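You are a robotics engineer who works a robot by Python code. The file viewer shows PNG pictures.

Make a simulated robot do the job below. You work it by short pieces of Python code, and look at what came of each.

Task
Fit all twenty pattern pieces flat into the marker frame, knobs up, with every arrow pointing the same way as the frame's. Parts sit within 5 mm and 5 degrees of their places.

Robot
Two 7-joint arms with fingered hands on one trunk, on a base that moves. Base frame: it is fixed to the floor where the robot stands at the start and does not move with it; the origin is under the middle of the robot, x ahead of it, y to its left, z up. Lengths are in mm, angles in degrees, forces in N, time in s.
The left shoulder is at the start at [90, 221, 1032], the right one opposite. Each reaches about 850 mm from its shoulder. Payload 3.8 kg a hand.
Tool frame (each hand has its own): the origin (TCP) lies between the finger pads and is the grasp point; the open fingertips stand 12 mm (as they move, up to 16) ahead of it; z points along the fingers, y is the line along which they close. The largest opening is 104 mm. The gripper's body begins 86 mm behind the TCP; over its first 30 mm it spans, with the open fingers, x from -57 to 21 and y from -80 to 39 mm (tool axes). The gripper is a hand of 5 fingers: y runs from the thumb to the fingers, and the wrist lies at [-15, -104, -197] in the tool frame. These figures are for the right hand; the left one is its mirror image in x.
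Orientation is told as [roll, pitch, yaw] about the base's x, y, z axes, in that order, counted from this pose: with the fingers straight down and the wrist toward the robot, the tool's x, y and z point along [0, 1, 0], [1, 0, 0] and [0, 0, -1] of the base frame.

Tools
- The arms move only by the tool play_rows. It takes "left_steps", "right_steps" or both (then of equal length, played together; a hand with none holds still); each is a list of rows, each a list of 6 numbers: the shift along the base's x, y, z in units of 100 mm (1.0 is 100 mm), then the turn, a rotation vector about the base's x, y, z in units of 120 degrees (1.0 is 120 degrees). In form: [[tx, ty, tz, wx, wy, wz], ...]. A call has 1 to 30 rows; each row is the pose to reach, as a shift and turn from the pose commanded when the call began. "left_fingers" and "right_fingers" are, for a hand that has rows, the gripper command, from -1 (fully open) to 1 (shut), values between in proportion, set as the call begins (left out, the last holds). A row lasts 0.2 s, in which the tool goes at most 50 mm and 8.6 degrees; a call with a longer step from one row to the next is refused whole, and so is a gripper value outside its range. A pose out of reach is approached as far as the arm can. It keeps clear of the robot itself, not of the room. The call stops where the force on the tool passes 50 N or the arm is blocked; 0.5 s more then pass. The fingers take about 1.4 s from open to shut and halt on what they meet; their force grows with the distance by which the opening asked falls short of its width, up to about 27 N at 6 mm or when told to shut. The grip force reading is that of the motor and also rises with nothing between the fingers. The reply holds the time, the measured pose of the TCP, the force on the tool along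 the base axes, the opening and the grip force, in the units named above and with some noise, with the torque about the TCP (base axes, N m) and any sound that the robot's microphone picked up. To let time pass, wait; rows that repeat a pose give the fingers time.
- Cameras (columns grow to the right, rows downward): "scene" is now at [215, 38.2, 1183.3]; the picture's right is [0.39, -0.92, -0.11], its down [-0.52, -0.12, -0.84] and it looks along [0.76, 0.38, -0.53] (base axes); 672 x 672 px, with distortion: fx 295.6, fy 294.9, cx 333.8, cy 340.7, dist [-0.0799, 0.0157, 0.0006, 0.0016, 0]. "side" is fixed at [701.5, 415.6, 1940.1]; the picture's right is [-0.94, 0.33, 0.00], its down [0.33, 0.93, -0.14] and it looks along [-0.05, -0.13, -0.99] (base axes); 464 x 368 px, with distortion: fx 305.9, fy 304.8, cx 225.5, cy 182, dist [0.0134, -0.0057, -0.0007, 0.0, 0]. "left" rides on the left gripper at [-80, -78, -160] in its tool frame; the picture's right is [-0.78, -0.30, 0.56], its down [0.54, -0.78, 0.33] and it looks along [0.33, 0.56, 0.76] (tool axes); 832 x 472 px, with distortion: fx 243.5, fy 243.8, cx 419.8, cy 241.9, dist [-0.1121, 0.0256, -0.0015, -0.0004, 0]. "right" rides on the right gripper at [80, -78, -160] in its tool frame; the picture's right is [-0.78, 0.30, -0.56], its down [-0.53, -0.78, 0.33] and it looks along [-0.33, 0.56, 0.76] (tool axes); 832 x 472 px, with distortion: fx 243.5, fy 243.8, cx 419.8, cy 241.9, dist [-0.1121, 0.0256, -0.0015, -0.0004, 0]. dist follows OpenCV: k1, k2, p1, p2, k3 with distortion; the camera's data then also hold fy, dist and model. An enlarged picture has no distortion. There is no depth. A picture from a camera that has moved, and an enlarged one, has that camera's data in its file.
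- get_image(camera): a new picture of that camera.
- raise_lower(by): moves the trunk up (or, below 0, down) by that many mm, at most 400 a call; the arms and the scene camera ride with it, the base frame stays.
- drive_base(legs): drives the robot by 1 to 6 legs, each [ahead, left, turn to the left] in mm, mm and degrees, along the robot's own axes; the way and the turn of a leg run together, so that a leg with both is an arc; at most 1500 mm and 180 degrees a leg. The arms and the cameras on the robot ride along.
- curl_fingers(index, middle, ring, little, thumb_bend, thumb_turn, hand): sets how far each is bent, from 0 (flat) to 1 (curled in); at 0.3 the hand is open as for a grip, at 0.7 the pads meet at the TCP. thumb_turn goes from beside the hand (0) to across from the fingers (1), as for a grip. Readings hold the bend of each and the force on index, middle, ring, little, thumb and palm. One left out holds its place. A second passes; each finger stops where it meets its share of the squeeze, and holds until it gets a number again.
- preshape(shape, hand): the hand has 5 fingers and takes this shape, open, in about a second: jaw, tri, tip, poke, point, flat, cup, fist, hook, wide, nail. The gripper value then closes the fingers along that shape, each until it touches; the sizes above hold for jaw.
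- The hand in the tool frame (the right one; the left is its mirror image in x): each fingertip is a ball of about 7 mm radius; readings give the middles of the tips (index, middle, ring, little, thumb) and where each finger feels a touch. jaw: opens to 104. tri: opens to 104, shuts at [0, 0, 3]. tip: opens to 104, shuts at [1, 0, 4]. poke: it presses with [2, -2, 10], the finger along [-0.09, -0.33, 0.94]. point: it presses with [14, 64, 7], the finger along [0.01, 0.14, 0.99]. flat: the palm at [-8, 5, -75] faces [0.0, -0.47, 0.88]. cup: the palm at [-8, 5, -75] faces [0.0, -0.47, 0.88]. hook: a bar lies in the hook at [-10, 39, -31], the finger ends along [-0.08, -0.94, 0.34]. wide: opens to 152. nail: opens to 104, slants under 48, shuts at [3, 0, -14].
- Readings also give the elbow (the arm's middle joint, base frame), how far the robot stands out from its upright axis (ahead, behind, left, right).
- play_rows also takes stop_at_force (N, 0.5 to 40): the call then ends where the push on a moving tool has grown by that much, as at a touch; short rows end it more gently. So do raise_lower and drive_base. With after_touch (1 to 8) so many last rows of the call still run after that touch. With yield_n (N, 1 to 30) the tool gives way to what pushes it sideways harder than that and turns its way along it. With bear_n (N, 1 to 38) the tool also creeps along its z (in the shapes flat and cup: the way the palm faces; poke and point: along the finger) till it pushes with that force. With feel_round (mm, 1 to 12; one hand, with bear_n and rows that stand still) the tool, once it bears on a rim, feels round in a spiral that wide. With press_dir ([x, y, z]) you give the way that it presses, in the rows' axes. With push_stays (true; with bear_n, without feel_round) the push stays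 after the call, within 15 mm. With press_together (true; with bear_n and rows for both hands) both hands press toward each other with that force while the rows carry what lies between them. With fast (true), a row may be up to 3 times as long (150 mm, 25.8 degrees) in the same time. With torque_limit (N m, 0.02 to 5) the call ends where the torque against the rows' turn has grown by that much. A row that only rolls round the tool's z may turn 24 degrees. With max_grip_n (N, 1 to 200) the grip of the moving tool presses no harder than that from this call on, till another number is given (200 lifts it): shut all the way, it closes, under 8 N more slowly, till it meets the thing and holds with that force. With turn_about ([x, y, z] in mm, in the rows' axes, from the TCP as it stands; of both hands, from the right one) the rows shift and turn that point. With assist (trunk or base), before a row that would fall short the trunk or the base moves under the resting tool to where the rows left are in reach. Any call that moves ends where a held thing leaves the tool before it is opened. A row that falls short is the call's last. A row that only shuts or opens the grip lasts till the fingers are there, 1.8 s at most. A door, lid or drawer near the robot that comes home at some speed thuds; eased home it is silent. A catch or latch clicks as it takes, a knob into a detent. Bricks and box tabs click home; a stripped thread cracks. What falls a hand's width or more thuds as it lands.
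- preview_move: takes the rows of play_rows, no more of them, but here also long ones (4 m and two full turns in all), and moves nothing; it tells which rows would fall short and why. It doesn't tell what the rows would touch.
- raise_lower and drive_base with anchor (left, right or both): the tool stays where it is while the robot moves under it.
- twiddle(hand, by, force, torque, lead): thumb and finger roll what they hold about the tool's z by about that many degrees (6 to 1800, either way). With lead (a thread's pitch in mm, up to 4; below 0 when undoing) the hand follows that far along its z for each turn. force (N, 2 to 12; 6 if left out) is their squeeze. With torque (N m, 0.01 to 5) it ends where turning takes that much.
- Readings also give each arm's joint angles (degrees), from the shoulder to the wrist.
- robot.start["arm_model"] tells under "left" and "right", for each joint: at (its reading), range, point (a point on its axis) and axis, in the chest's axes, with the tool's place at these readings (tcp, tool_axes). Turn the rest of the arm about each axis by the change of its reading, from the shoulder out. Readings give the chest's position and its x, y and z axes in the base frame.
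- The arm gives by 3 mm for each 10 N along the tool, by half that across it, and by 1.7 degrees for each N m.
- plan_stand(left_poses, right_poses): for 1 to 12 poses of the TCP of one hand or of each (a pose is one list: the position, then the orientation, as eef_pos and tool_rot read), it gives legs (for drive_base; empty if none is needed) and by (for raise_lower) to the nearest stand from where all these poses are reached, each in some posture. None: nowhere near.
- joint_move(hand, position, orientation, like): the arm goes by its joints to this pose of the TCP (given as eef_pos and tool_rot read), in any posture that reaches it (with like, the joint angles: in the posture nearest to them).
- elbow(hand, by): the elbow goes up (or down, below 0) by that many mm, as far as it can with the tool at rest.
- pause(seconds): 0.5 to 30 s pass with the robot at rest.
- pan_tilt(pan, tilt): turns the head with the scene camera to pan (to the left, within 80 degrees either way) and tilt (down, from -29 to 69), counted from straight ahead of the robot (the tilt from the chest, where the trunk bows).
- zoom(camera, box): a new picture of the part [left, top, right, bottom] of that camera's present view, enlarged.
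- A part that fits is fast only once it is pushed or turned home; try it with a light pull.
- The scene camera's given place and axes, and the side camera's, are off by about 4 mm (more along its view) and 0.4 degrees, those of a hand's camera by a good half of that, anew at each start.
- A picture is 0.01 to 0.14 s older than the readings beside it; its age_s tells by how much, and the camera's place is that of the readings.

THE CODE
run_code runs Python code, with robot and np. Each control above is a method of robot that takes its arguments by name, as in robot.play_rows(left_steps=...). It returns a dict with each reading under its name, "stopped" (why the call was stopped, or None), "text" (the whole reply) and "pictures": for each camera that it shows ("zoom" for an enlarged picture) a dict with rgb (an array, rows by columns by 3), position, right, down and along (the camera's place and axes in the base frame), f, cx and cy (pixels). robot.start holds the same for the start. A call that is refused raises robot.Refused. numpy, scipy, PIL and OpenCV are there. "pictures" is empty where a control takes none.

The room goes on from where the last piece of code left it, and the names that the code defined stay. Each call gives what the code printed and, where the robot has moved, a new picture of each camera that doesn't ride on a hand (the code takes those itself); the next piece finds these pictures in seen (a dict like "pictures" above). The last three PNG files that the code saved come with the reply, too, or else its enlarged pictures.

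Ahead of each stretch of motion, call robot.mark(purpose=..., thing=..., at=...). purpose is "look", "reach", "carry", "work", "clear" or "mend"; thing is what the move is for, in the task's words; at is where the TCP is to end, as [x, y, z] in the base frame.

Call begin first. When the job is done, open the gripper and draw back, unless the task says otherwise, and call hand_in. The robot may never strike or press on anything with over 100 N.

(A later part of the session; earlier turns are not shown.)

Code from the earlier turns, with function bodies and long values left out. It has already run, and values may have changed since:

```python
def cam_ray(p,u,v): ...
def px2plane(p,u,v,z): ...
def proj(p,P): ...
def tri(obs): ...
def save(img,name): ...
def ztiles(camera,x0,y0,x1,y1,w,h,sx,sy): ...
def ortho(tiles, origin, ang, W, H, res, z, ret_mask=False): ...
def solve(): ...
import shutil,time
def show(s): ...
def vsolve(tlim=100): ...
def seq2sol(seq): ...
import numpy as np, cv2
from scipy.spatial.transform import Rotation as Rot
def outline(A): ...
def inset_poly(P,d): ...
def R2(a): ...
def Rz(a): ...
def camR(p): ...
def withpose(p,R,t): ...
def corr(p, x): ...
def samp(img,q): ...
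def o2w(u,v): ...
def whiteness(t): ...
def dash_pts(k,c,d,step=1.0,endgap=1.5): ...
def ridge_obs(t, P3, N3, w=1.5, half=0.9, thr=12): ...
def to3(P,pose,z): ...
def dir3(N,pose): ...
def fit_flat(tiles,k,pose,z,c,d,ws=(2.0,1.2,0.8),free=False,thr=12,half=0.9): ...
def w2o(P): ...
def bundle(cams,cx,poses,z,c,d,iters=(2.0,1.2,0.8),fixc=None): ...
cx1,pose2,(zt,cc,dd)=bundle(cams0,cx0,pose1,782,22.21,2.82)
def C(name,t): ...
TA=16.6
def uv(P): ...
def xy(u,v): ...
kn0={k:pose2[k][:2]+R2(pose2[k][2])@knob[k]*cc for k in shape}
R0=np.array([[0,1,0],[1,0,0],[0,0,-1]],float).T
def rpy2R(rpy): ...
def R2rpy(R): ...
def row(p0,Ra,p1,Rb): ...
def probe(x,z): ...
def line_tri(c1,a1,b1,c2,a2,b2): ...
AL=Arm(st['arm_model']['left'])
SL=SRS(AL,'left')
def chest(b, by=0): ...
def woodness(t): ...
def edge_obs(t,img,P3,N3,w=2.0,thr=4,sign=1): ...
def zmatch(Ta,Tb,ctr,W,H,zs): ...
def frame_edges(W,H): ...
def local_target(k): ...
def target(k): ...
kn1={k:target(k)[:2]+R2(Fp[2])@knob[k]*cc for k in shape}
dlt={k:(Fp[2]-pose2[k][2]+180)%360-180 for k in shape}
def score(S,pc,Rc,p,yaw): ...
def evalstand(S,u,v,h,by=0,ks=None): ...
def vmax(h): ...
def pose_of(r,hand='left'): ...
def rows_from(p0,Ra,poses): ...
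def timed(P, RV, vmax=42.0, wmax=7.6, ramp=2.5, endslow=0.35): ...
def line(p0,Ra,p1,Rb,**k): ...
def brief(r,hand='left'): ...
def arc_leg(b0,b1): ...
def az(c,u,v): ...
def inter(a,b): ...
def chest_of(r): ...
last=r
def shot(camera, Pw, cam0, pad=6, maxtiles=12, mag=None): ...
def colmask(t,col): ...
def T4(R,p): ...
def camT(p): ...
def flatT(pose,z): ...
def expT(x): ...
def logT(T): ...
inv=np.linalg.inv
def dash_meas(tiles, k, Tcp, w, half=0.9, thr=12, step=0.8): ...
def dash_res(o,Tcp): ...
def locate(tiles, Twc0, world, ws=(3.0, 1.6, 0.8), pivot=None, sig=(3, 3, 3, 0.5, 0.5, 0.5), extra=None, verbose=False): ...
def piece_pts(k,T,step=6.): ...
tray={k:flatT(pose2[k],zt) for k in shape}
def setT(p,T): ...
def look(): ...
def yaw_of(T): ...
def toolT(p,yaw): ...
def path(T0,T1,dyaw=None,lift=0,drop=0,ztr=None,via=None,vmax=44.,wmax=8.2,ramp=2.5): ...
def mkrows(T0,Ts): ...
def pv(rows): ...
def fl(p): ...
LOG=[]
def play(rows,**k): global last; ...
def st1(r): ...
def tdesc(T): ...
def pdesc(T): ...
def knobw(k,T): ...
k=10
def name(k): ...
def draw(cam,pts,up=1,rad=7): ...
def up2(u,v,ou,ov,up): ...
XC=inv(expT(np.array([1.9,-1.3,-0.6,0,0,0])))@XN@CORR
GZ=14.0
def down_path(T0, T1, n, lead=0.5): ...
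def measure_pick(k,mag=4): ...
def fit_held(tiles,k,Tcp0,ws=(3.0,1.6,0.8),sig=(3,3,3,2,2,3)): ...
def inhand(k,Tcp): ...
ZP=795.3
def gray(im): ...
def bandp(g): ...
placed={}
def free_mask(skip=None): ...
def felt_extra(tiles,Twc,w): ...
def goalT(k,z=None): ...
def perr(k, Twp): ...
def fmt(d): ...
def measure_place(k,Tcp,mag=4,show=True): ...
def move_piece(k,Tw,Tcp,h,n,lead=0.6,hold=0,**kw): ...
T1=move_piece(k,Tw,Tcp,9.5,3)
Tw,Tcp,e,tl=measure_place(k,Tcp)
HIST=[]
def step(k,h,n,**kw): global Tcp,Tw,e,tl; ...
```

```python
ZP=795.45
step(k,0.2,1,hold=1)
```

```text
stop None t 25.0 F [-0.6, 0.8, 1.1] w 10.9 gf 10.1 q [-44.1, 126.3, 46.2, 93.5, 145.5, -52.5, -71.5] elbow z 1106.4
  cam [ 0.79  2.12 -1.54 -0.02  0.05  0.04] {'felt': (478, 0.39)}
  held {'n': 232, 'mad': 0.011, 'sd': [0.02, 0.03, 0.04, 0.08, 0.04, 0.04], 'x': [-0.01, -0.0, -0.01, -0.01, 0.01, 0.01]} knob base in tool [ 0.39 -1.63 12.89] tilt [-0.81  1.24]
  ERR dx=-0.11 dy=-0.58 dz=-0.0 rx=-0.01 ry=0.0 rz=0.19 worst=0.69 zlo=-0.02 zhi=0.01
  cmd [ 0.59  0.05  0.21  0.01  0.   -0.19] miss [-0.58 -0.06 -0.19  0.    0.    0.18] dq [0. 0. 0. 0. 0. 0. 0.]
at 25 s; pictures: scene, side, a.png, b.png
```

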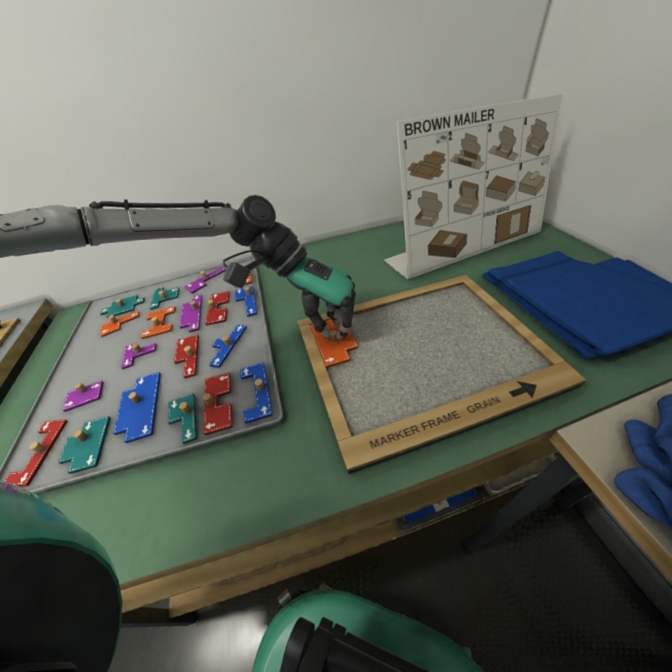

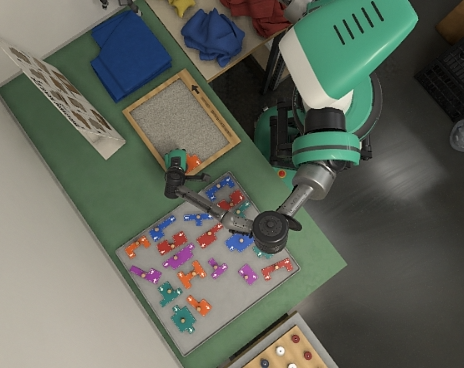

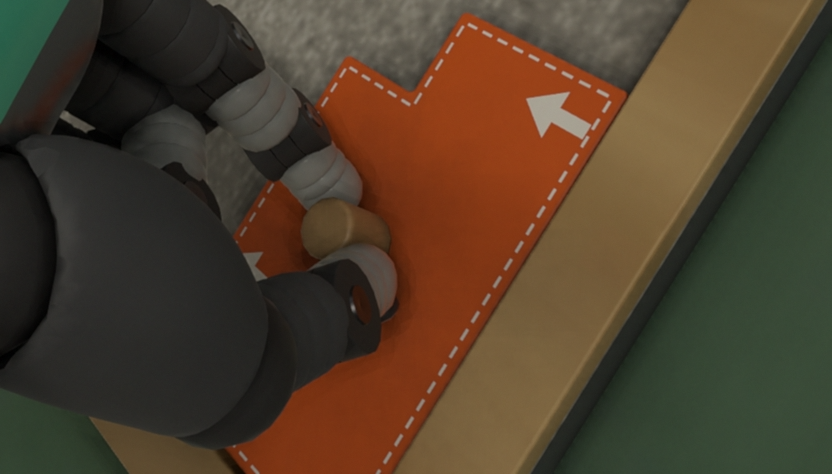

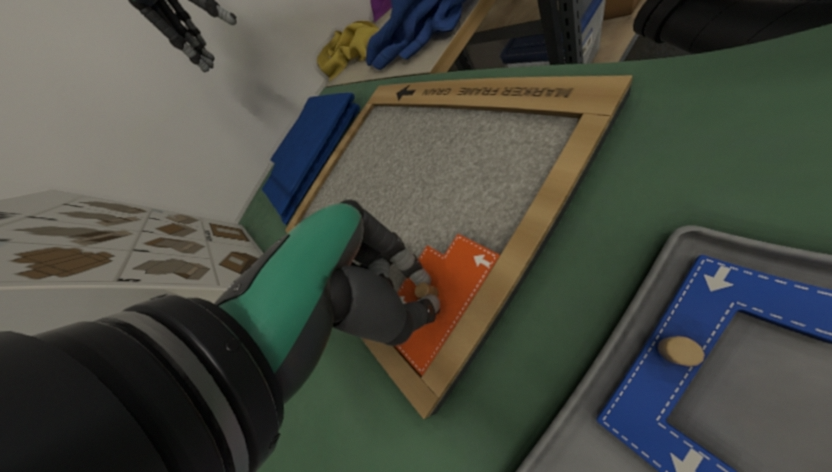

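```python
def fkw(r,q=None):
    pc,Rc=chest_of(r); p,R,pts,axs=AL.fk(np.array(r['left_joint angles']) if q is None else q,True); return T4(Rc@R,pc+Rc@p),pc+pts@Rc.T,axs@Rc.T
def dpose(A,B): return np.r_[A[:3,3]-B[:3,3],np.degrees(Rot.from_matrix(A[:3,:3]@B[:3,:3].T).as_rotvec())]
Vs=[np.array([773.67,670.58,832.85,0.08,-0.26,41.36]),np.array([773.1,668.76,804.25,0.05,0.43,41.81]),np.array([773.39,668.58,802.96,0.04,0.38,41.83]),np.array([767.31,154.95,833.51,0.05,0.09,-105.75])]
Vs=[T4(rpy2R(v[3:]),v[:3]) for v in Vs]+[HIST[0][0],HIST[0][2],HIST[1][2],HIST[2][2]]
xs=[[-0.7,1.2,-1.6,0.05,0.04,0.1],[1.17,1.66,-0.45,-0.06,0,0.1],[1.17,1.86,-0.59,-0.01,-0.04,0.15],[0.19,1.18,-0.75,-0.2,-0.05,-0.19],[-0.29,2.58,-0.44,0.03,0.05,0.05],[1.07,2.27,-1.99,-0.04,-0.03,0.08],[0.79,2.12,-1.54,-0.02,0.06,0.04],[0.79,2.12,-1.54,-0.02,0.05,0.04]]
print(len(LOG))
for r,V,x in zip(LOG,Vs,xs):
    F,pts,axs=fkw(r); E=T4(*pose_of(r)[::-1])
    print('V-FK',dpose(V,F).round(2),'V-Cd',np.array(x),'V-eef',dpose(V,E).round(1),'elb',(np.array(r['left_elbow'])-pts[3]).round(1),r['chest position'],r['right_elbow'],r['robot x, y, heading'])
```

```text
5
V-FK [  6.74 516.65  -2.24  -0.15  -0.8  146.86] V-Cd [-0.7   1.2  -1.6   0.05  0.04  0.1 ] V-eef [  6.2 515.5  -3.4  -0.2  -0.8 146.9] elb [ 0.3 -0.4  2.7] [236.0, 141.7, 1042.4] [381.8, -294.1, 1093.5] [187.1, 159.4, -20.9]
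V-FK [  6.95 515.95 -15.84   1.89   0.52 144.98] V-Cd [ 1.17  1.66 -0.45 -0.06  0.    0.1 ] V-eef [  5.9 515.1 -16.    2.    0.6 144.9] elb [ 2.   1.6 -2. ] [236.0, 141.6, 1042.4] [381.8, -294.1, 1093.5] [187.1, 159.4, -20.9]
V-FK [  5.25 514.75 -15.6    2.07   1.15 145.53] V-Cd [ 1.17  1.86 -0.59 -0.01 -0.04  0.15] V-eef [  4.5 513.1 -16.3   2.    1.2 145.5] elb [-0.8  1.8  0.1] [236.0, 141.6, 1042.4] [381.8, -294.1, 1093.5] [187.1, 159.4, -20.9]
V-FK [-1.01  1.85 22.56  0.99 -1.13 -2.06] V-Cd [ 0.19  1.18 -0.75 -0.2  -0.05 -0.19] V-eef [-0.9  1.8 22.7  0.9 -1.2 -2. ] elb [ 3.2  2.1 -0.8] [235.7, 141.7, 1042.4] [381.8, -294.1, 1093.5] [187.1, 159.4, -20.9]
V-FK [-2.12  1.01  8.08  0.4   0.07  0.54] V-Cd [-0.29  2.58 -0.44  0.03  0.05  0.05] V-eef [-2.   1.   8.2  0.3  0.1  0.6] elb [ 3.2  2.1 -0.8] [235.7, 141.7, 1042.4] [381.8, -294.1, 1093.5] [187.1, 159.4, -20.9]
at 25 s; pictures: none, as the robot has not moved
```

```python
for r,V,x in zip(LOG,Vs[3:],xs[3:]):
    F,pts,axs=fkw(r); E=T4(*pose_of(r)[::-1])
    print('V-FK',dpose(V,F).round(2),'V-Cd',np.array(x),'V-eef',dpose(V,E).round(1),'elb',(np.array(r['left_elbow'])-pts[3]).round(1))
F,pts,axs=fkw(LOG[2]); J=np.vstack([np.cross(axs,F[:3,3]-pts).T*np.pi/180,axs.T]); print(J.round(2))
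u,s_,vt=np.linalg.svd(J*np.array([1,1,1,3,3,3])[:,None]); print('null',vt[-1].round(2))
for nm,m_ in (('move2',[-2.03,-0.56,1.05,-0.17,0.39,0.36]),('move3',[-0.06,0.54,-0.85,-0.07,-0.06,-0.17]),('down 1mm',[0,0,-1,0,0,0])):
    print(nm,(np.linalg.pinv(J)@np.array(m_)).round(3))
print(LOG[-1]['text'])
```

```text
V-FK [ 0.38  1.02 -1.58 -0.26 -0.13 -0.24] V-Cd [ 0.19  1.18 -0.75 -0.2  -0.05 -0.19] V-eef [-0.2 -0.2 -2.7 -0.2 -0.1 -0.3] elb [ 0.3 -0.4  2.7]
V-FK [ 0.04  1.3  -1.06 -0.14  0.    0.04] V-Cd [-0.29  2.58 -0.44  0.03  0.05  0.05] V-eef [-1.   0.4 -1.2 -0.1 -0.  -0. ] elb [ 2.   1.6 -2. ]
V-FK [ 0.02  1.38 -2.11 -0.11  0.01  0.03] V-Cd [ 1.07  2.27 -1.99 -0.04 -0.03  0.08] V-eef [-0.7 -0.3 -2.9 -0.1  0.1  0. ] elb [-0.8  1.8  0.1]
V-FK [-0.14  1.31 -2.58 -0.08  0.08  0.  ] V-Cd [ 0.79  2.12 -1.54 -0.02  0.06  0.04] V-eef [-0.   1.3 -2.4 -0.2 -0.   0. ] elb [ 3.2  2.1 -0.8]
V-FK [-0.13  1.3  -2.57 -0.08  0.06  0.  ] V-Cd [ 0.79  2.12 -1.54 -0.02  0.05  0.04] V-eef [-0.   1.3 -2.4 -0.1  0.1  0. ] elb [ 3.2  2.1 -0.8]
[[ 3.47 -2.04  1.19 -7.32 -1.94  3.24 -0.65]
 [-1.33 -4.51 -5.02 -2.59 -2.27 -2.09 -0.05]
 [ 7.93 -0.17  6.58 -1.51  1.61  0.37  0.17]
 [-0.36  0.48 -0.76  0.04 -0.6  -0.48  0.16]
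 [-0.93 -0.18 -0.57  0.42  0.74 -0.65  0.6 ]
 [-0.   -0.86 -0.3  -0.91  0.32  0.59  0.79]]
null [-0.42 -0.24  0.62  0.   -0.51 -0.17  0.31]
move2 [ 0.206 -0.217 -0.059  0.387  0.143  0.1    0.51 ]
move3 [-0.121 -0.11   0.026  0.011 -0.006 -0.007 -0.306]
down 1mm [-0.12   0.012 -0.012 -0.011 -0.004  0.099 -0.076]
time_s: 25.0
left_eef_pos: [768.2, 153.1, 810.8]
left_tool_rot: [-0.8, -1.1, -103.7]
left_contact_force: [-0.6, 0.8, 1.1]
left_ft_torque: [0.05, 0.01, -0.03]
left_gripper_width: 10.9
left_gripper_force: 10.1
left_shape: tip
left_bend: [0.68, 1.0, 1.0, 1.0, 0.64, 1.0]
left_finger forces: [8.5, 0.0, 0.1, 0.0, 9.0, 0.1]
left_fingertips: [[-1.1, 9.2, 4.3], [8.0, -1.7, -59.2], [25.1, -4.7, -64.7], [36.8, -6.2, -70.2], [-1.2, -13.8, 2.3]]
left_touch: [[-0.8, 4.7, 3.7], -, -, -, [-1.1, -8.0, 1.6]]
left_joint angles: [-44.1, 126.3, 46.2, 93.5, 145.5, -52.5, -71.5]
left_elbow: [596.9, 481.9, 1106.4]
right_eef_pos: [784.8, -364.3, 1006.5]
right_tool_rot: [0.1, 0.0, -33.5]
right_contact_force: [-0.1, 0.6, -0.1]
right_ft_torque: [0.01, -0.01, 0.02]
right_gripper_width: 103.7
right_gripper_force: 0.1
right_shape: jaw
right_bend: [0.3, 0.3, 0.3, 0.3, 0.3, 0.97]
right_finger forces: [0.0, 0.1, 0.0, 0.1, 0.1, 0.0]
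right_fingertips: [[6.4, 57.9, 2.2], [-10.5, 57.9, 4.4], [-27.5, 58.5, 0.5], [-43.1, 56.9, -19.1], [-0.5, -59.2, 2.4]]
right_joint angles: [118.8, 33.1, -79.6, 54.3, -111.8, 78.9, -147.2]
right_elbow: [381.8, -294.1, 1093.5]
left joints allow a turn about the tool's z of: [70.0, -50.0]
trunk travel left (down, up): [-125.0, 332.0]
robot x, y, heading: [187.1, 159.4, -20.9]
stands out: [820.0, 362.0, 521.0, 423.0]
chest position: [235.7, 141.7, 1042.4]
chest axes: [[0.896, -0.3423, -0.2828], [0.3569, 0.9341, 0.0], [0.2642, -0.101, 0.9592]]
head pan, tilt: [21.9, 29.9]
at 25 s; pictures: none, as the robot has not moved
```

```python
step(k,0.2,1,hold=1); print(last['left_eef_pos'],last['left_finger forces'])
```

```text
stop None t 26.3 F [0.0, -1.6, -0.1] w 10.9 gf 10.1 q [-44.4, 126.4, 46.4, 93.1, 145.7, -53.0, -72.1] elbow z 1107.9
  cam [ 1.9   1.09 -1.08 -0.08 -0.07  0.09] {'felt': (475, 0.38)}
  held {'n': 234, 'mad': 0.01, 'sd': [0.02, 0.03, 0.04, 0.09, 0.04, 0.04], 'x': [0.18, 0.1, -0.19, -0.01, 0.0, 0.49]} knob base in tool [ 0.56 -1.53 13.08] tilt [-0.8   1.23]
  ERR dx=-0.14 dy=0.32 dz=-0.01 rx=-0.03 ry=-0.02 rz=0.16 worst=0.41 zlo=-0.05 zhi=0.02
  cmd [ 0.58  0.06  0.2   0.01  0.   -0.19] miss [ 0.12  0.37 -0.03  0.   -0.02 -0.33] dq [-0.3  0.1  0.2 -0.4  0.2 -0.5 -0.6]
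[769.3, 154.1, 810.2] [9.0, 0.1, 0.0, 0.1, 8.4, 0.0]
at 26 s; pictures: scene, side, a.png, b.png
```

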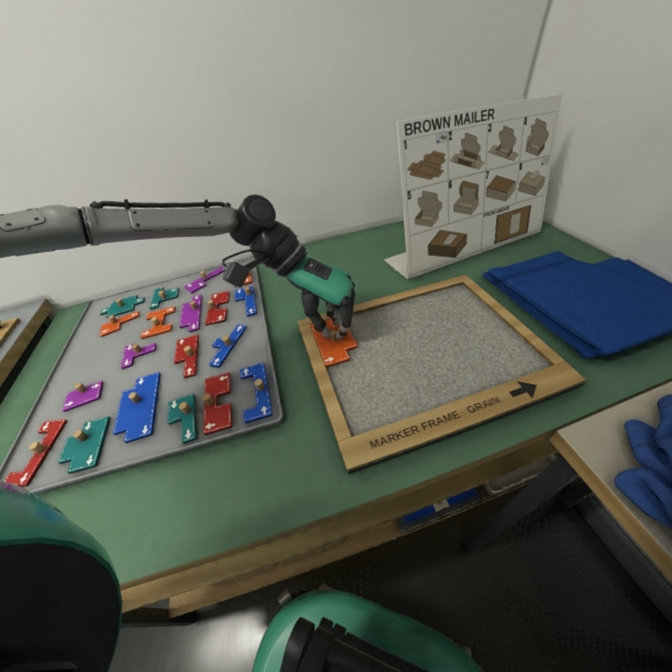

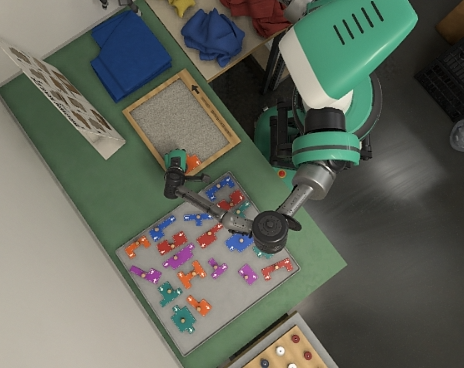

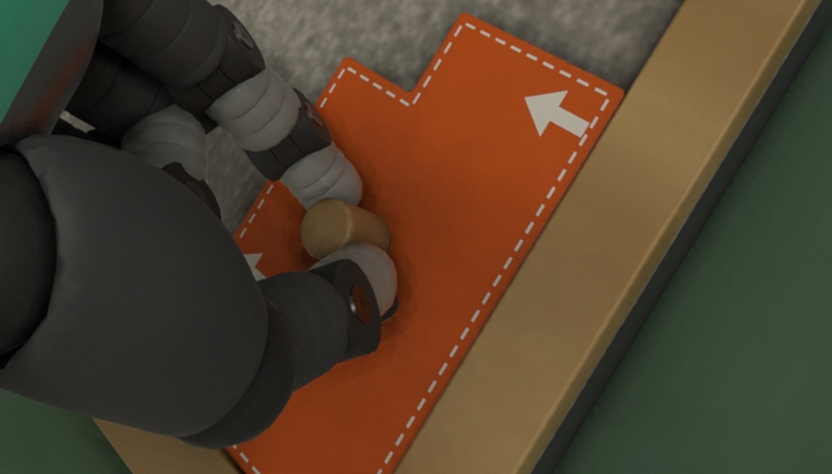

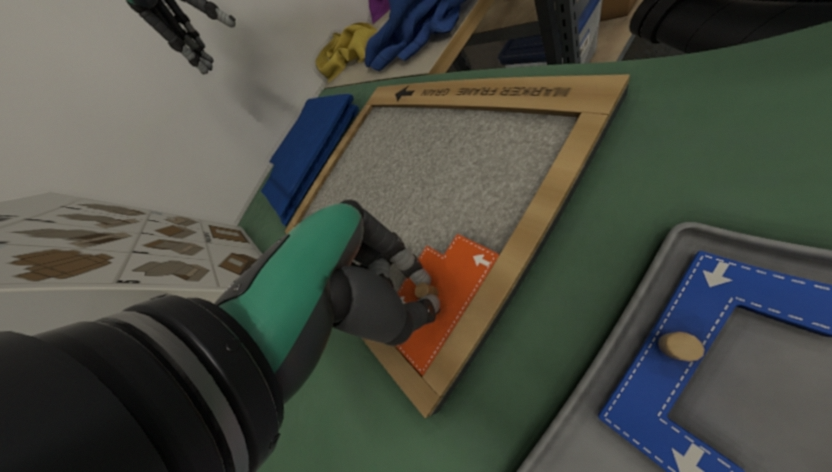

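```python
Tool=Tw@inv(XC)
robot.mark(purpose='clear',thing=name(k),at=fl(Tool[:3,3]+[0,0,25]))
r=play([[0]*6],left_fingers=0.52); st1(r); print(r['left_fingertips'])
Tw,Tcp,e,tl=measure_place(k,Tcp); placed[k]=Tw@Tcp
Tool=Tw@inv(XC)
def reach_plan(k,psi,Tool,lift=22):
    T1=toolT(np.r_[knobw(k,tray[k])[:2],zt+GZ+21],TA+psi)
    y0=(yaw_of(Tool)-TA+230)%360-230
    Ts=path(Tool,T1,dyaw=psi-y0,lift=lift,drop=5,ztr=835); return T1,Ts
def check_both(k,psi,Tool,D=None):
    T1,Ts=reach_plan(k,psi,Tool); Tg=toolT(np.r_[knobw(k,tray[k])[:2],zt+GZ],TA+psi)
    Tp=goalT(k)@inv(tray[k])@Tg; D=dlt[k] if D is None else D
    Tu=Tg.copy(); Tu[2,3]+=40; Th=Tp.copy(); Th[2,3]+=40
    seq=Ts[1::3]+[T1,Tg,Tu]+path(Tu,Th,dyaw=D)[1::3]+[Th,Tp]
    return pv(mkrows(Tool,seq))[1][:260]
for psi in (-90,-80,-70,-60): print(psi,check_both(7,psi,Tool))
```

```text
stop None t 27.9 F [-0.3, 0.2, -0.4] w 26.8 gf 0.0 q [-44.5, 126.5, 46.4, 93.0, 145.7, -53.0, -72.2] elbow z 1105.8
[[0.2, 18.9, 4.4], [8.0, -3.6, -50.9], [24.5, -6.6, -57.0], [36.8, -8.4, -63.7], [-1.1, -19.3, 2.2]]
  cam [ 1.93  1.14 -1.11 -0.07 -0.08  0.09] {'felt': (471, 0.39)}
  held {'n': 226, 'mad': 0.009, 'sd': [0.03, 0.03, 0.05, 0.09, 0.04, 0.05], 'x': [-0.22, -0.28, 0.51, 0.02, -0.02, -0.06]} knob base in tool [ 0.21 -1.56 12.57] tilt [-0.83  1.22]
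  ERR dx=-0.2 dy=0.29 dz=0.01 rx=-0.03 ry=-0.0 rz=0.11 worst=0.36 zlo=-0.02 zhi=0.03
-90 every row is in reach
-80 every row is in reach
-70 left hand would fall short: row 13 (row 13: joint 1, 2 at its end (1 is at the shoulder); short by 41.0 mm and 0.0 degrees; another posture of the arm reaches the last pose; with assist the robot looks for a place from which the rows are in reach)
-60 left hand would fall short: row 12, 13 (row 12: joint 1, 2 at its end (1 is at the shoulder); short by 16.0 mm and 4.0 degrees; another posture of the arm reaches the last pose; with assist the robot looks for a place from which the rows are in reach)
at 28 s; pictures: scene, side, a.png, b.png
```

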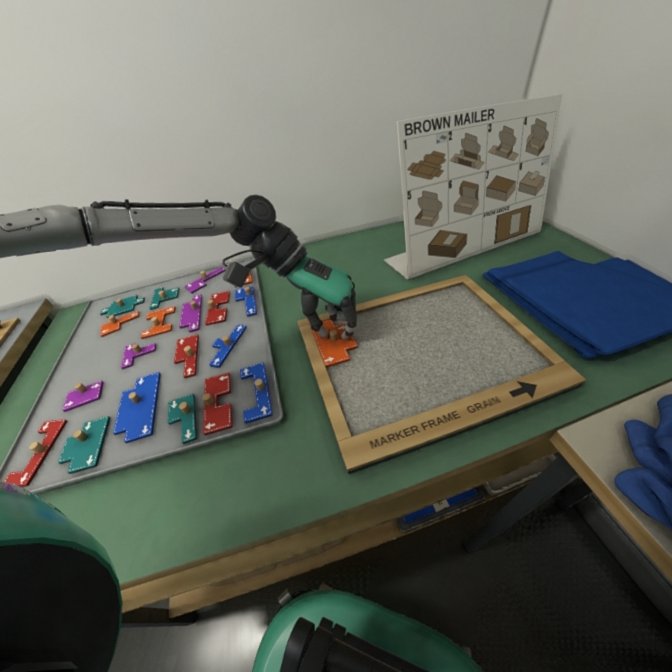

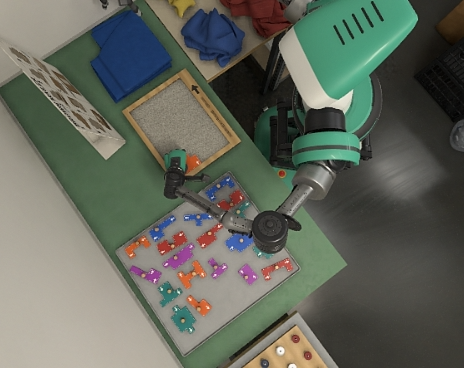

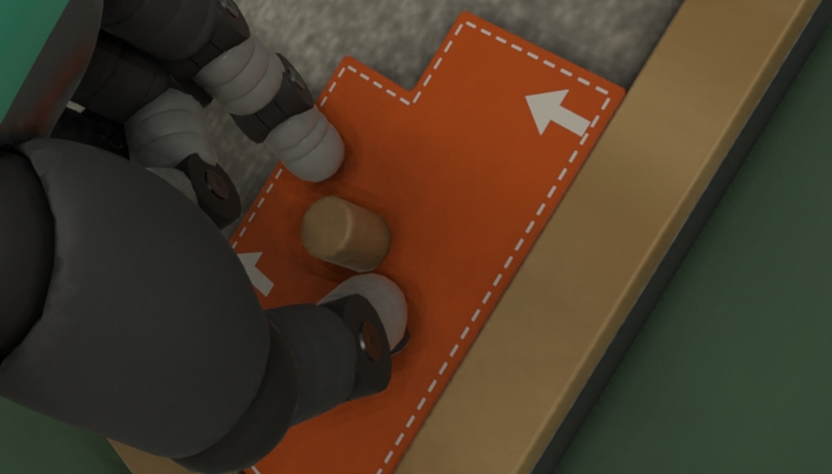

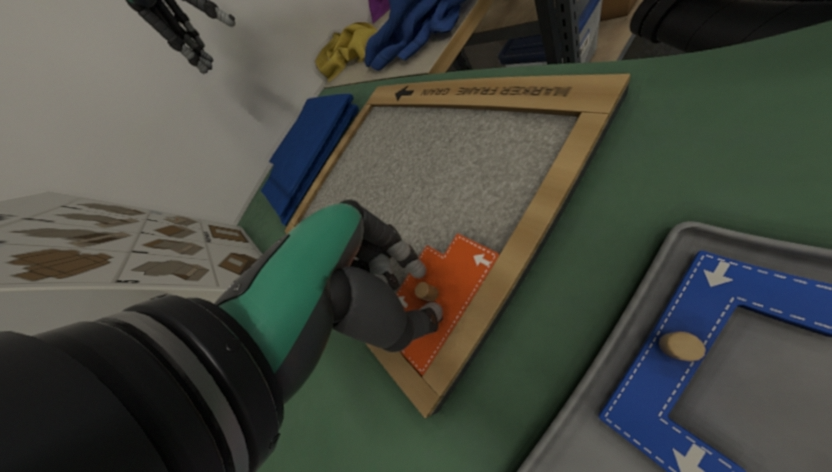

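```python
def sim(q0,Ts,ch,wrot=200,W=None,sub=2):
    pc,Rc=ch; q=np.array(q0,float); out=[]
    p_,R_=AL.fk(q); Tprev=T4(Rc@R_,pc+Rc@p_)
    for T in Ts:
        q,ok=AL.ik(Rc.T@(T[:3,3]-pc),Rc.T@T[:3,:3],q); out.append(q.copy())
    return np.array(out)
ch=chest_of(last)
Ta=toolT([773.4,668.6,803],41.8); Tb=toolT([768.35,154.55,835.4],-105.3)
Ts=path(Ta,Tb,dyaw=-147,lift=26,drop=8,ztr=845,vmax=15,wmax=3)
Q=sim([-18.2,54.3,57.3,102.8,39.2,-83.4,40.9],Ts,ch); print(Q[::6].round(0),Q[-1].round(0))
Ta=toolT([676,500.6,1083],-21); Tb=toolT([772.4,668.5,833],41.6)
Q=sim([-5.9,75.8,84.4,109.8,91.4,-115.3,6.3],path(Ta,Tb,vmax=15,wmax=3),ch); print(Q[-1].round(0),'real [-18.1, 56.2, 60.6, 103.2, 40.7, -86.4, 39.5]')
```

```text
[[-18.  55.  58. 103.  39. -84.  41.]
 [-18.  56.  61. 106.  43. -86.  36.]
 [-18.  55.  61. 109.  47. -86.  31.]
 [-18.  55.  61. 112.  51. -85.  26.]
 [-18.  55.  60. 114.  55. -84.  21.]
 [-17.  55.  59. 116.  59. -83.  17.]
 [-17.  56.  58. 117.  63. -82.  12.]
 [-16.  58.  56. 118.  68. -81.   8.]
 [-15.  60.  53. 118.  72. -80.   3.]
 [-14.  63.  50. 118.  77. -78.  -1.]
 [-13.  66.  47. 118.  81. -76.  -5.]
 [-11.  71.  42. 117.  87. -73. -10.]
 [ -9.  76.  37. 116.  93. -69. -15.]
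 [ -8.  84.  32. 114. 101. -64. -22.]
 [-10.  94.  28. 111. 112. -57. -30.]
 [-17. 104.  30. 108. 123. -53. -40.]
 [-24. 111.  35. 105. 132. -52. -50.]
 [-31. 118.  40. 101. 138. -53. -59.]
 [-37. 124.  44.  96. 143. -55. -66.]] [-41. 127.  46.  94. 145. -55. -71.]
[-18.  56.  60. 103.  41. -86.  40.] real [-18.1, 56.2, 60.6, 103.2, 40.7, -86.4, 39.5]
at 28 s; pictures: none, as the robot has not moved
```

```python
lib10=r'''
def bfk(q):
    N=len(q); R=np.tile(np.eye(3),(N,1,1)); t=np.zeros((N,3)); pts=np.empty((N,7,3)); axs=np.empty((N,7,3)); d=np.radians(q-AL.at)
    for i in range(7):
        pts[:,i]=R@AL.pt[i]+t; axs[:,i]=R@AL.ax[i]
        Ri=np.eye(3)+np.sin(d[:,i])[:,None,None]*AL.K[i]+(1-np.cos(d[:,i]))[:,None,None]*(AL.K[i]@AL.K[i])
        R=R@Ri; t=pts[:,i]-R@AL.pt[i]
    return R@AL.tcp+t,R@AL.R,pts,axs
LO,HI=AL.rng[:,0],AL.rng[:,1]
def bstep(q,p,R,it=2):
    for _ in range(it):
        pp,RR,pts,axs=bfk(q); E=R@RR.transpose(0,2,1)
        e=np.c_[p-pp,100*np.c_[E[:,2,1]-E[:,1,2],E[:,0,2]-E[:,2,0],E[:,1,0]-E[:,0,1]]]
        J=np.concatenate([np.cross(axs,pp[:,None]-pts),axs*200],2).transpose(0,2,1)
        dq=np.degrees((J.transpose(0,2,1)@np.linalg.solve(J@J.transpose(0,2,1)+60*np.eye(6),e[...,None]))[...,0])
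        sat=((q+dq<LO)|(q+dq>HI)); i=np.nonzero(sat.any(1))[0]
        if len(i):
            d0=np.where(sat[i],np.clip(q[i]+dq[i],LO,HI)-q[i],0); e2=e[i]-(J[i]@np.radians(d0)[...,None])[...,0]; J2=J[i]*(~sat[i])[:,None,:]
            dq[i]=d0+np.degrees((J2.transpose(0,2,1)@np.linalg.solve(J2@J2.transpose(0,2,1)+200*np.eye(6),e2[...,None]))[...,0])
        q=np.clip(q+np.clip(dq,-25,25),LO,HI)
    return q,np.linalg.norm(e,axis=1),pts
def yawR(y):
    a=np.radians(y+TA); R=np.zeros((len(y),3,3)); R[:,0,0]=np.cos(a);R[:,0,1]=-np.sin(a);R[:,1,0]=np.sin(a);R[:,1,1]=np.cos(a);R[:,2,2]=1; return R@R0
def bmove(q,p0,y0,p1,y1,ch,n=16):
    pc,Rc=ch; pen=np.zeros(len(q)); dqs=np.zeros(len(q))
    for s in list(np.linspace(0,1,n+1)[1:])+[1.0]:
        p=p0+(p1-p0)*s; p=p+np.array([0,0,1.])*(50*min(1,4*s,4*(1-s)))
        qn,err,pts=bstep(q,(p-pc)@Rc,Rc.T@yawR(y0+(y1-y0)*s)); dqs+=np.abs(qn-q).max(1); q=qn
        El=pc+pts[:,3]@Rc.T; Wr=pc+pts[:,5]@Rc.T
        m=np.minimum(q-LO,HI-q); ms=np.sort(m,1)
        pen+=np.clip(err-12,0,None)*0.5+np.clip(890-El[:,2],0,None)*0.15+np.clip(6-ms[:,0],0,None)*0.08+np.clip(10-ms[:,1],0,None)*0.4+np.clip(q[:,3]-132,0,None)*0.2
    pen+=np.clip(err-0.5,0,None)*10
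    W=uv(Wr); pen+=np.where(W[:,0]>190,np.clip(W[:,1]-870,0,None),0)*0.5
    return q,pen,dqs,El[:,2]
def endpen(q,place):
    m=np.minimum(q-LO,HI-q); m[:,3]=np.minimum(m[:,3],(q[:,3]-(28 if place else 18)))
    return (np.clip(15-m,0,None)**2).sum(1)*(0.04 if place else 0.02)+np.clip(25-np.abs(q[:,5]),0,None)*0.3
def belbow(q,by,ch):
    pc,Rc=ch; p,R,pts,_=bfk(q); z1=(pc+pts[:,3]@Rc.T)[:,2]+by
    for _ in range(24):
        pp,RR,pts,axs=bfk(q); J=np.concatenate([np.cross(axs,pp[:,None]-pts),axs*200],2).transpose(0,2,1)
        nv=np.linalg.svd(J)[2][:,-1]; g=((np.cross(axs[:,:3],pts[:,3:4]-pts[:,:3])@Rc[2])*nv[:,:3]).sum(1)
        dz=z1-(pc+pts[:,3]@Rc.T)[:,2]; stp=np.clip(np.degrees(dz/np.where(np.abs(g)<1e-3,1e-3,g)),-10,10)
        qn=q+nv*stp[:,None]; okk=((qn>LO+3)&(qn<HI-3)).all(1); q=np.where(okk[:,None],qn,q); q,_,_=bstep(q,p,R,1)
    return q
def expand(states,ch,yaws=np.arange(-150,131,10.),only=None):
    I=[];K=[];Y=[];D=[]
    for i,s in enumerate(states):
        for k in s['left']:
            if only and k not in only: continue
            for d in ([dlt[k]] if abs(dlt[k])<140 else [dlt[k],dlt[k]-360*np.sign(dlt[k])]):
                for y in yaws:
                    if okyaw(k,y,d): I.append(i);K.append(k);Y.append(y);D.append(d)
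    I=np.array(I);Y=np.array(Y);D=np.array(D)
    q=np.array([s['q'] for s in states])[I]; p0=np.array([s['p'] for s in states])[I]; y0=np.array([s['y'] for s in states])[I]
    pk=np.array([np.r_[kn0[k],803] for k in K]); pl=np.array([np.r_[kn1[k],809] for k in K])
    q1,pen1,d1,e1=bmove(q,p0,y0,pk,Y,ch); pen1=pen1+endpen(q1,False)
    q2,pen2,d2,e2=bmove(q1,pk,Y,pl,Y+D,ch); pen2=pen2+endpen(q2,True)
    cost=pen1+pen2+(d1+d2)*0.012
    return [dict(i=I[j],k=K[j],psi=Y[j],D=D[j],q1=q1[j],q=q2[j],p=pl[j],y=Y[j]+D[j],c=cost[j],pen=pen1[j]+pen2[j],ez=(e1[j],e2[j])) for j in range(len(I))]
_oky={}
def okyaw(k,y,d):
    key=(k,y,round(d))
    if key not in _oky:
        pc,Rc=CH; r=[]
        for p,yy in ((np.r_[kn0[k],803],y),(np.r_[kn1[k],809],y+d)):
            W=p+rpy2R([0,0,TA+yy])@SL.w-(pc+Rc@SL.S); r.append(np.linalg.norm(W))
        _oky[key]=max(r)<617 and min(r)>230 and -215<y+d<80
    return _oky[key]
'''
open('lib10.py','w').write(lib10); exec(lib10)
CH=chest_of(last)
s0_=dict(q=np.array(last['left_joint angles']),p=Tool[:3,3],y=(yaw_of(Tool)-TA+230)%360-230,left=frozenset(tray),c=0,seq=[])
t0=time.time(); ex=expand([s0_],CH); print(len(ex),time.time()-t0)
for k_ in tray:
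    o=sorted([x for x in ex if x['k']==k_],key=lambda x:x['c'])[:2]
    for x in o: print(k_,x['psi'],round(x['D']),'c %.1f pen %.1f'%(x['c'],x['pen']),x['q1'].round(0),x['q'].round(0),np.round(x['ez']))
```

```text
266 0.5294351577758789
1 10.0 -181 c 18.7 pen 15.3 [-43. 111.  24.  43. 115. -39.  16.] [  71.   30.  -44.   90.   97. -110.  -78.] [1069.  896.]
1 0.0 -181 c 21.8 pen 18.6 [-46. 111.  28.  38. 128. -39.  -4.] [ -55.  147.   59.   86.  145.  -80. -107.] [1062. 1101.]
2 70.0 -179 c 798.7 pen 793.8 [-59. 142.  10.  29. 121. -70.  90.] [-66. 147.  74.  90. 108. -32. -22.] [1064. 1058.]
2 60.0 -179 c 824.8 pen 820.2 [-50. 138.  10.  43. 113. -62.  89.] [-66. 147.  74.  89. 118. -34. -38.] [1094. 1058.]
3 -10.0 62 c 48.4 pen 45.2 [-55. 134.  24.  36. 140. -36.   3.] [ -59.  147.   71.  116.   90. -111.  169.] [1071. 1090.]
3 -20.0 62 c 50.5 pen 47.2 [-61. 132.  33.  29. 147. -41. -17.] [ -53.  147.   66.  120.   88. -106.  162.] [1054. 1110.]
4 -10.0 -89 c 20.1 pen 18.0 [-43. 146.   8.  57. 136. -27.  27.] [-56. 147.  59.  79. 130. -40. -35.] [1129. 1096.]
4 0.0 -89 c 22.7 pen 20.4 [-44. 147.  10.  57. 123. -32.  47.] [-52. 147.  54.  84. 122. -34. -17.] [1128. 1110.]
5 90.0 -192 c 32.5 pen 27.4 [-50. 125.  22.  41.  99. -80. 106.] [-38. 140.  47. 120. 105. -25.   2.] [1077. 1152.]
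5 40.0 -192 c 38.9 pen 34.6 [ -6. 103.   1.  72.  72. -59.  75.] [ 70.  30. -48.  98.  93. -94. -56.] [1082.  891.]
6 30.0 1 c 15.7 pen 11.8 [ 10.  80.   9.  96.  45. -83.  73.] [ 103.  -15.  -89.   32.   53. -104.  112.] [ 981. 1017.]
6 20.0 1 c 20.4 pen 16.8 [  4.  74.  20.  97.  44. -80.  59.] [  99.   -8.  -81.   46.   43. -105.  107.] [ 957. 1000.]
7 -90.0 91 c 16.0 pen 12.8 [-54. 116.  43.  44. 156. -73. -89.] [-49. 147.  54.  98.  70. -74. 107.] [1061. 1125.]
7 -80.0 91 c 16.2 pen 13.1 [-46. 111.  40.  54. 150. -64. -78.] [-57. 147.  64.  95.  68. -85. 112.] [1067. 1095.]
8 0.0 -83 c 225.3 pen 222.3 [-14. 132.  -5.  96.  84. -31.  75.] [-66. 147.  73.  75. 104. -39.  -7.] [1184. 1057.]
8 30.0 -83 c 241.7 pen 238.5 [-22. 147.  -5.  91.  97. -42. 102.] [-66. 147.  74.  83.  72. -47.  45.] [1202. 1058.]
9 -40.0 -89 c 4.9 pen 3.3 [-29. 126.  15.  81. 125. -26.  -2.] [-52. 141.  55.  87. 146. -53. -71.] [1137. 1105.]
9 -30.0 -89 c 5.2 pen 3.2 [-25. 134.   6.  84. 121. -20.  18.] [-50. 139.  53.  92. 142. -45. -59.] [1164. 1111.]
11 -130.0 86 c 13.7 pen 10.3 [ -39.  102.   37.   54.  139.  -99. -122.] [-48. 147.  56. 107.  66. -52.  79.] [1057. 1129.]
11 -140.0 86 c 13.9 pen 10.6 [ -44.  107.   38.   50.  139. -103. -132.] [-44. 147.  51. 107.  71. -42.  68.] [1060. 1143.]
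12 -40.0 -89 c 12.8 pen 10.5 [-14.  54.  45. 120.  66. -75.   1.] [-52. 147.  61. 103. 131. -40. -45.] [ 889. 1112.]
12 -30.0 -89 c 14.7 pen 12.3 [-13.  53.  44. 123.  58. -77.  13.] [-48. 147.  56. 107. 125. -32. -30.] [ 883. 1129.]
13 -80.0 -58 c 1.3 pen 0.0 [-14.  80.  32. 106. 103. -62. -37.] [-39. 132.  46. 120. 139. -42. -63.] [ 986. 1136.]
13 -90.0 -58 c 1.3 pen 0.2 [-18.  86.  32. 101. 114. -63. -51.] [-41. 134.  49. 115. 143. -48. -73.] [1012. 1132.]
14 10.0 -6 c 120.2 pen 116.2 [-18.  35.  66. 122.  42. -88.  20.] [ 102.   -3.  -89.   71.   51. -105.  111.] [ 841. 1009.]
14 20.0 -6 c 186.3 pen 182.0 [-17.  36.  64. 123.  36. -91.  31.] [ 106.   -7.  -94.   64.   60. -106.  119.] [ 840. 1028.]
15 -150.0 89 c 18.9 pen 15.8 [ -23.   72.   47.   96.  111. -114. -110.] [-54. 147.  65. 111.  65. -51.  67.] [ 964. 1107.]
15 -140.0 89 c 26.0 pen 22.8 [ -22.   68.   49.   97.  111. -112. -102.] [-62. 147.  73. 111.  59. -63.  75.] [ 949. 1078.]
16 -120.0 103 c 29.9 pen 26.0 [ -46.   52.   77.   92.  109. -115. -107.] [-57. 135.  69. 123.  57. -83. 104.] [ 952. 1085.]
16 -110.0 103 c 34.1 pen 30.2 [ -39.   48.   78.   93.  106. -115.  -98.] [-51. 142.  62. 121.  64. -84. 116.] [ 927. 1114.]
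17 -150.0 91 c 30.4 pen 27.1 [ -54.   62.   74.  101.  113. -115. -120.] [-62. 147.  72.  97.  69. -51.  53.] [ 986. 1075.]
17 -140.0 91 c 70.3 pen 66.9 [ -46.   58.   71.  101.  111. -115. -112.] [-66. 147.  81.  98.  60. -62.  63.] [ 963. 1059.]
18 -130.0 86 c 4.3 pen 1.7 [-23.  64.  47. 117. 111. -98. -79.] [-37. 139.  42. 112.  68. -43.  74.] [ 934. 1153.]
18 -140.0 86 c 4.4 pen 1.9 [ -23.   69.   45.  115.  114. -100.  -87.] [-34. 139.  37. 111.  75. -33.  60.] [ 952. 1162.]
19 90.0 -179 c 1000.3 pen 995.0 [-10. 145.   7. 127. 114. -78. 171.] [-66. 147.  73.  83.  96. -28.  -0.] [1235. 1057.]
19 80.0 -179 c 1036.7 pen 1031.6 [ -8. 146.   6. 131. 109. -76. 167.] [-66. 147.  73.  82. 108. -29. -19.] [1241. 1057.]
20 -60.0 -89 c 50.8 pen 47.8 [-11.  57.  31. 141.  65. -74.   9.] [ 82.   1. -51.  61.  82. -91. -61.] [892. 928.]
20 -30.0 -89 c 862.1 pen 858.2 [ 21. 116. -17. 144.  58. -48.  77.] [-66. 147.  75. 100. 106. -33. -22.] [1152. 1059.]
at 28 s; pictures: none, as the robot has not moved
```

```python
def beam(s0,ch,width=24,skip=(),depth=99,verbose=False,wts=None):
    s0=dict(s0); s0['left']=frozenset(s0['left'])-set(skip); states=[s0]
    while states[0]['left'] and depth>0:
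        depth-=1; ex=expand(states,ch)
        for x in ex:
            s=states[x['i']]; x['tot']=s['c']+x['c']; x['left']=s['left']-{x['k']}; x['h']=x['tot']+sum(HARD.get(j,3) for j in x['left'])
        ex.sort(key=lambda x:x['h']); new=[];seen_=set(); per={}
        for x in ex:
            key=(x['left'],x['k'],tuple((x['q'][[0,2]]/25).round()),round(x['y']/30))
            if key in seen_ or per.get(x['left'],0)>=4: continue
            seen_.add(key); per[x['left']]=per.get(x['left'],0)+1; s=states[x['i']]
            new.append(dict(q=x['q'],p=x['p'],y=x['y'],left=x['left'],c=x['tot'],seq=s['seq']+[x]))
            if len(new)>=width: break
        states=new
    return states
def showseq(s):
    print('total %.1f'%s['c'])
    for x in s['seq']: print('%2d psi %4d D %4d c %5.1f pen %5.1f'%(x['k'],x['psi'],round(x['D']),x['c'],x['pen']),x['q1'].round(0),x['q'].round(0),np.round(x['ez']))
# how hard is each piece from good postures
good=[]
for k_,y_ in ((9,-100),(4,-60),(11,-20),(8,-90)):
    pc,Rc=CH; p=np.r_[kn1[k_],809]
    Q,E,d=SL.solve(Rc.T@(p-pc),Rc.T@rpy2R([0,0,TA+y_]),np.array([70.,90,110]))
    Qs=Q[0] if Q[0,0,5]<0 else Q[1]
    for q_ in Qs: good.append(dict(q=q_,p=p,y=y_,left=frozenset(tray),c=0,seq=[])); print(q_.round(0))
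t0=time.time(); ex=expand(good,CH); print(time.time()-t0)
HARD={}
for k_ in tray:
    x=min([x for x in ex if x['k']==k_],key=lambda x:x['c']); HARD[k_]=x['c']
    print(k_,x['i'],x['psi'],round(x['D']),'c %.1f pen %.1f'%(x['c'],x['pen']),x['q1'].round(0),x['q'].round(0),np.round(x['ez']))
```

```text
[ 78.  48. -59. 101.  84. -67. -17.]
[103.  52. -89. 101.  97. -52. -17.]
[ 127.   48. -120.  101.  115.  -38.  -23.]
[ 82.  35. -63.  94.  53. -71.  30.]
[101.  39. -87.  94.  64. -59.  38.]
[ 120.   37. -112.   94.   75.  -46.   44.]
[  80.   28.  -64.  104.   32. -100.   75.]
[ 98.  33. -84. 104.  46. -91.  87.]
[ 117.   31. -106.  104.   59.  -79.   96.]
[ 91.  25. -66.  62.  83. -63. -22.]
[103.  27. -88.  62. 101. -54. -22.]
[ 115.   25. -111.   62.  121.  -45.  -27.]
1.6848223209381104
1 1 0.0 -181 c 2.7 pen 0.0 [102.  75. -91.  38.  93. -49.   1.] [103.  38. -90.  86. 125. -92. -95.] [1023. 1018.]
2 4 50.0 -179 c 3.0 pen 0.0 [101.  63. -87.  51.  53. -79.  80.] [ 99.   7. -79.  47. 108. -71. -57.] [1018.  999.]
3 11 -10.0 62 c 16.3 pen 13.6 [ 118.   52. -129.   36.  113.  -42.    9.] [ 139.   24. -127.  116.  102.  -95.  168.] [1052. 1165.]
4 9 -40.0 -89 c 1.2 pen 0.0 [ 90.  52. -61.  46.  81. -58. -15.] [ 90.  25. -63.  59.  99. -81. -63.] [988. 967.]
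5 1 -10.0 -192 c 2.5 pen 0.0 [104.  94. -93.  67.  93. -48.  -0.] [ 105.   23.  -93.   78.  125.  -98. -107.] [1029. 1025.]
6 1 -10.0 1 c 2.0 pen 0.0 [105.  99. -93.  94.  72. -51.  30.] [104.   7. -92.  70.  52. -89.  92.] [1030. 1020.]
7 2 -40.0 91 c 2.5 pen 0.0 [ 140.   85. -132.   81.  100.  -46.  -11.] [ 123.   18. -120.   73.   88.  -99.  138.] [1041. 1097.]
8 7 50.0 -83 c 1.1 pen 0.0 [ 95.  66. -80.  83.  50. -98. 102.] [ 99.  24. -83.  76.  51. -72.  60.] [1008.  998.]
9 0 -60.0 -89 c 1.1 pen 0.0 [ 76.  66. -51.  71.  90. -62. -25.] [ 84.  33. -58.  75. 102. -93. -72.] [975. 946.]
11 0 -110.0 86 c 3.2 pen 0.0 [  63.   89.  -52.   63.  128.  -92. -100.] [ 76.  28. -59. 104.  29. -99.  69.] [1026.  906.]
12 1 -40.0 -89 c 1.6 pen 0.0 [104. 111. -94. 120.  82. -48.   9.] [102.  38. -89. 103. 105. -57. -33.] [1032. 1014.]
13 1 -70.0 -58 c 1.1 pen 0.0 [102.  97. -91. 110. 104. -50. -26.] [102.  61. -90. 124. 106. -56. -33.] [1031. 1019.]
14 1 -110.0 -6 c 2.7 pen 0.0 [ 102.  106.  -93.   72.  129.  -95. -107.] [103.  20. -89.  76. 102. -55. -27.] [1034. 1013.]
15 1 -140.0 89 c 3.2 pen 0.0 [  99.  105.  -89.   97.  126.  -96. -110.] [100.  35. -88. 111.  51. -74.  67.] [1038. 1005.]
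16 10 -150.0 103 c 8.9 pen 4.8 [  97.  119.  -91.   91.  119. -109. -138.] [ 89.  57. -76. 126.  50. -76.  61.] [1050.  982.]
17 1 -130.0 91 c 3.4 pen 0.0 [ 102.  122.  -93.  102.  125.  -97. -112.] [ 98.  30. -84.  97.  49. -77.  68.] [1039.  997.]
18 2 -150.0 86 c 2.5 pen 0.0 [ 131.  101. -117.  113.  121.  -96.  -98.] [ 130.   53. -122.  109.   77.  -41.   37.] [1006. 1095.]
19 5 80.0 -179 c 31.4 pen 27.3 [ 136.   74. -127.  131.   85. -115.  171.] [105.   3. -93.  32. 114. -57. -40.] [1066. 1022.]
20 5 50.0 -89 c 3.9 pen 1.7 [ 130.   61. -120.  132.   77. -109.  155.] [ 120.    7. -108.   94.   64.  -71.   93.] [1083. 1092.]
at 28 s; pictures: none, as the robot has not moved
```

```python
t0=time.time(); B=beam(s0_,CH,width=30); print(time.time()-t0); showseq(B[0])
```

```text
32.260079860687256
total 113.2
13 psi  -80 D  -58 c   1.3 pen   0.0 [-14.  80.  32. 106. 103. -62. -37.] [-39. 132.  46. 120. 139. -42. -63.] [ 986. 1136.]
 8 psi  -20 D  -83 c   2.2 pen   0.0 [ 36.  74. -12.  93.  59. -65.  26.] [ 84.  14. -41.  52.  70. -78. -43.] [958. 941.]
 6 psi  -80 D    1 c   2.2 pen   0.0 [ 46.  71.  -7.  55.  98. -88. -71.] [ 78.  14. -50.  76.  51. -74.   3.] [961. 908.]
 4 psi  -20 D  -89 c   1.4 pen   0.0 [ 75.  47. -32.  55.  46. -67.  11.] [ 76.  24. -42.  74.  75. -82. -39.] [943. 909.]
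 5 psi   30 D -192 c   4.3 pen   0.5 [  6. 102. -10.  74.  73. -53.  65.] [ 75.  29. -52.  93.  97. -97. -65.] [1082.  905.]
18 psi -150 D   86 c   2.6 pen   0.0 [  42.  107.  -41.  113.  136.  -81. -110.] [ 64.  46. -43. 109.  54. -76.  19.] [1101.  902.]
12 psi  -50 D  -89 c   2.2 pen   0.0 [ 52. 116. -56. 117. 112. -29. -15.] [ 73.  27. -53.  98.  87. -85. -42.] [1128.  898.]
 9 psi  -60 D  -89 c   1.3 pen   0.0 [ 66.  61. -34.  71.  81. -67. -26.] [ 78.  29. -48.  75.  94. -98. -71.] [948. 922.]
 7 psi  -90 D   91 c   4.1 pen   1.5 [ 74.  61. -32.  44.  95. -90. -77.] [  75.   33.  -54.   98.   26. -106.   79.] [970. 910.]
15 psi -150 D   89 c   4.4 pen   0.0 [  57.  105.  -56.   96.  132.  -94. -122.] [ 75.  31. -61. 111.  43. -82.  43.] [1082.  908.]
14 psi -110 D   -6 c   3.8 pen   0.0 [  68.  107.  -72.   72.  142.  -89. -113.] [ 86.  16. -64.  76.  81. -70. -26.] [1076.  942.]
17 psi -150 D   91 c   3.8 pen   0.0 [  59.  120.  -69.  101.  136.  -92. -136.] [ 73.  26. -53.  97.  41. -80.  31.] [1128.  897.]
19 psi   80 D -179 c  35.5 pen  31.3 [ 136.   74. -127.  131.   85. -115.  171.] [105.   3. -93.  32. 114. -57. -40.] [1066. 1022.]
20 psi  -80 D  -89 c   7.0 pen   4.2 [ 120.  103. -108.  134.   92.  -52.  -14.] [106.  -2. -95.  43. 131. -85. -90.] [1013. 1026.]
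 3 psi  -10 D   62 c  14.6 pen  11.1 [ 113.   54. -115.   36.  102.  -45.   10.] [ 129.   30. -117.  116.   95. -105.  169.] [1040. 1121.]
 2 psi   50 D -179 c   3.5 pen   0.2 [ 125.   59. -131.   51.   76.  -69.   85.] [107.   7. -98.  47. 128. -64. -61.] [1065. 1032.]
16 psi -150 D  103 c  13.4 pen   9.2 [ 111.  119.  -97.   91.  113. -115. -135.] [104.  58. -92. 126.  53. -70.  66.] [1019. 1022.]
 1 psi    0 D -181 c   2.8 pen   0.0 [102.  75. -92.  38.  93. -49.   1.] [104.  38. -90.  86. 125. -91. -95.] [1023. 1019.]
11 psi  -90 D   86 c   3.1 pen   0.0 [104.  98. -93.  74. 129. -77. -82.] [ 100.   27.  -86.   98.   48. -100.  101.] [1030. 1001.]
at 28 s; pictures: none, as the robot has not moved
```

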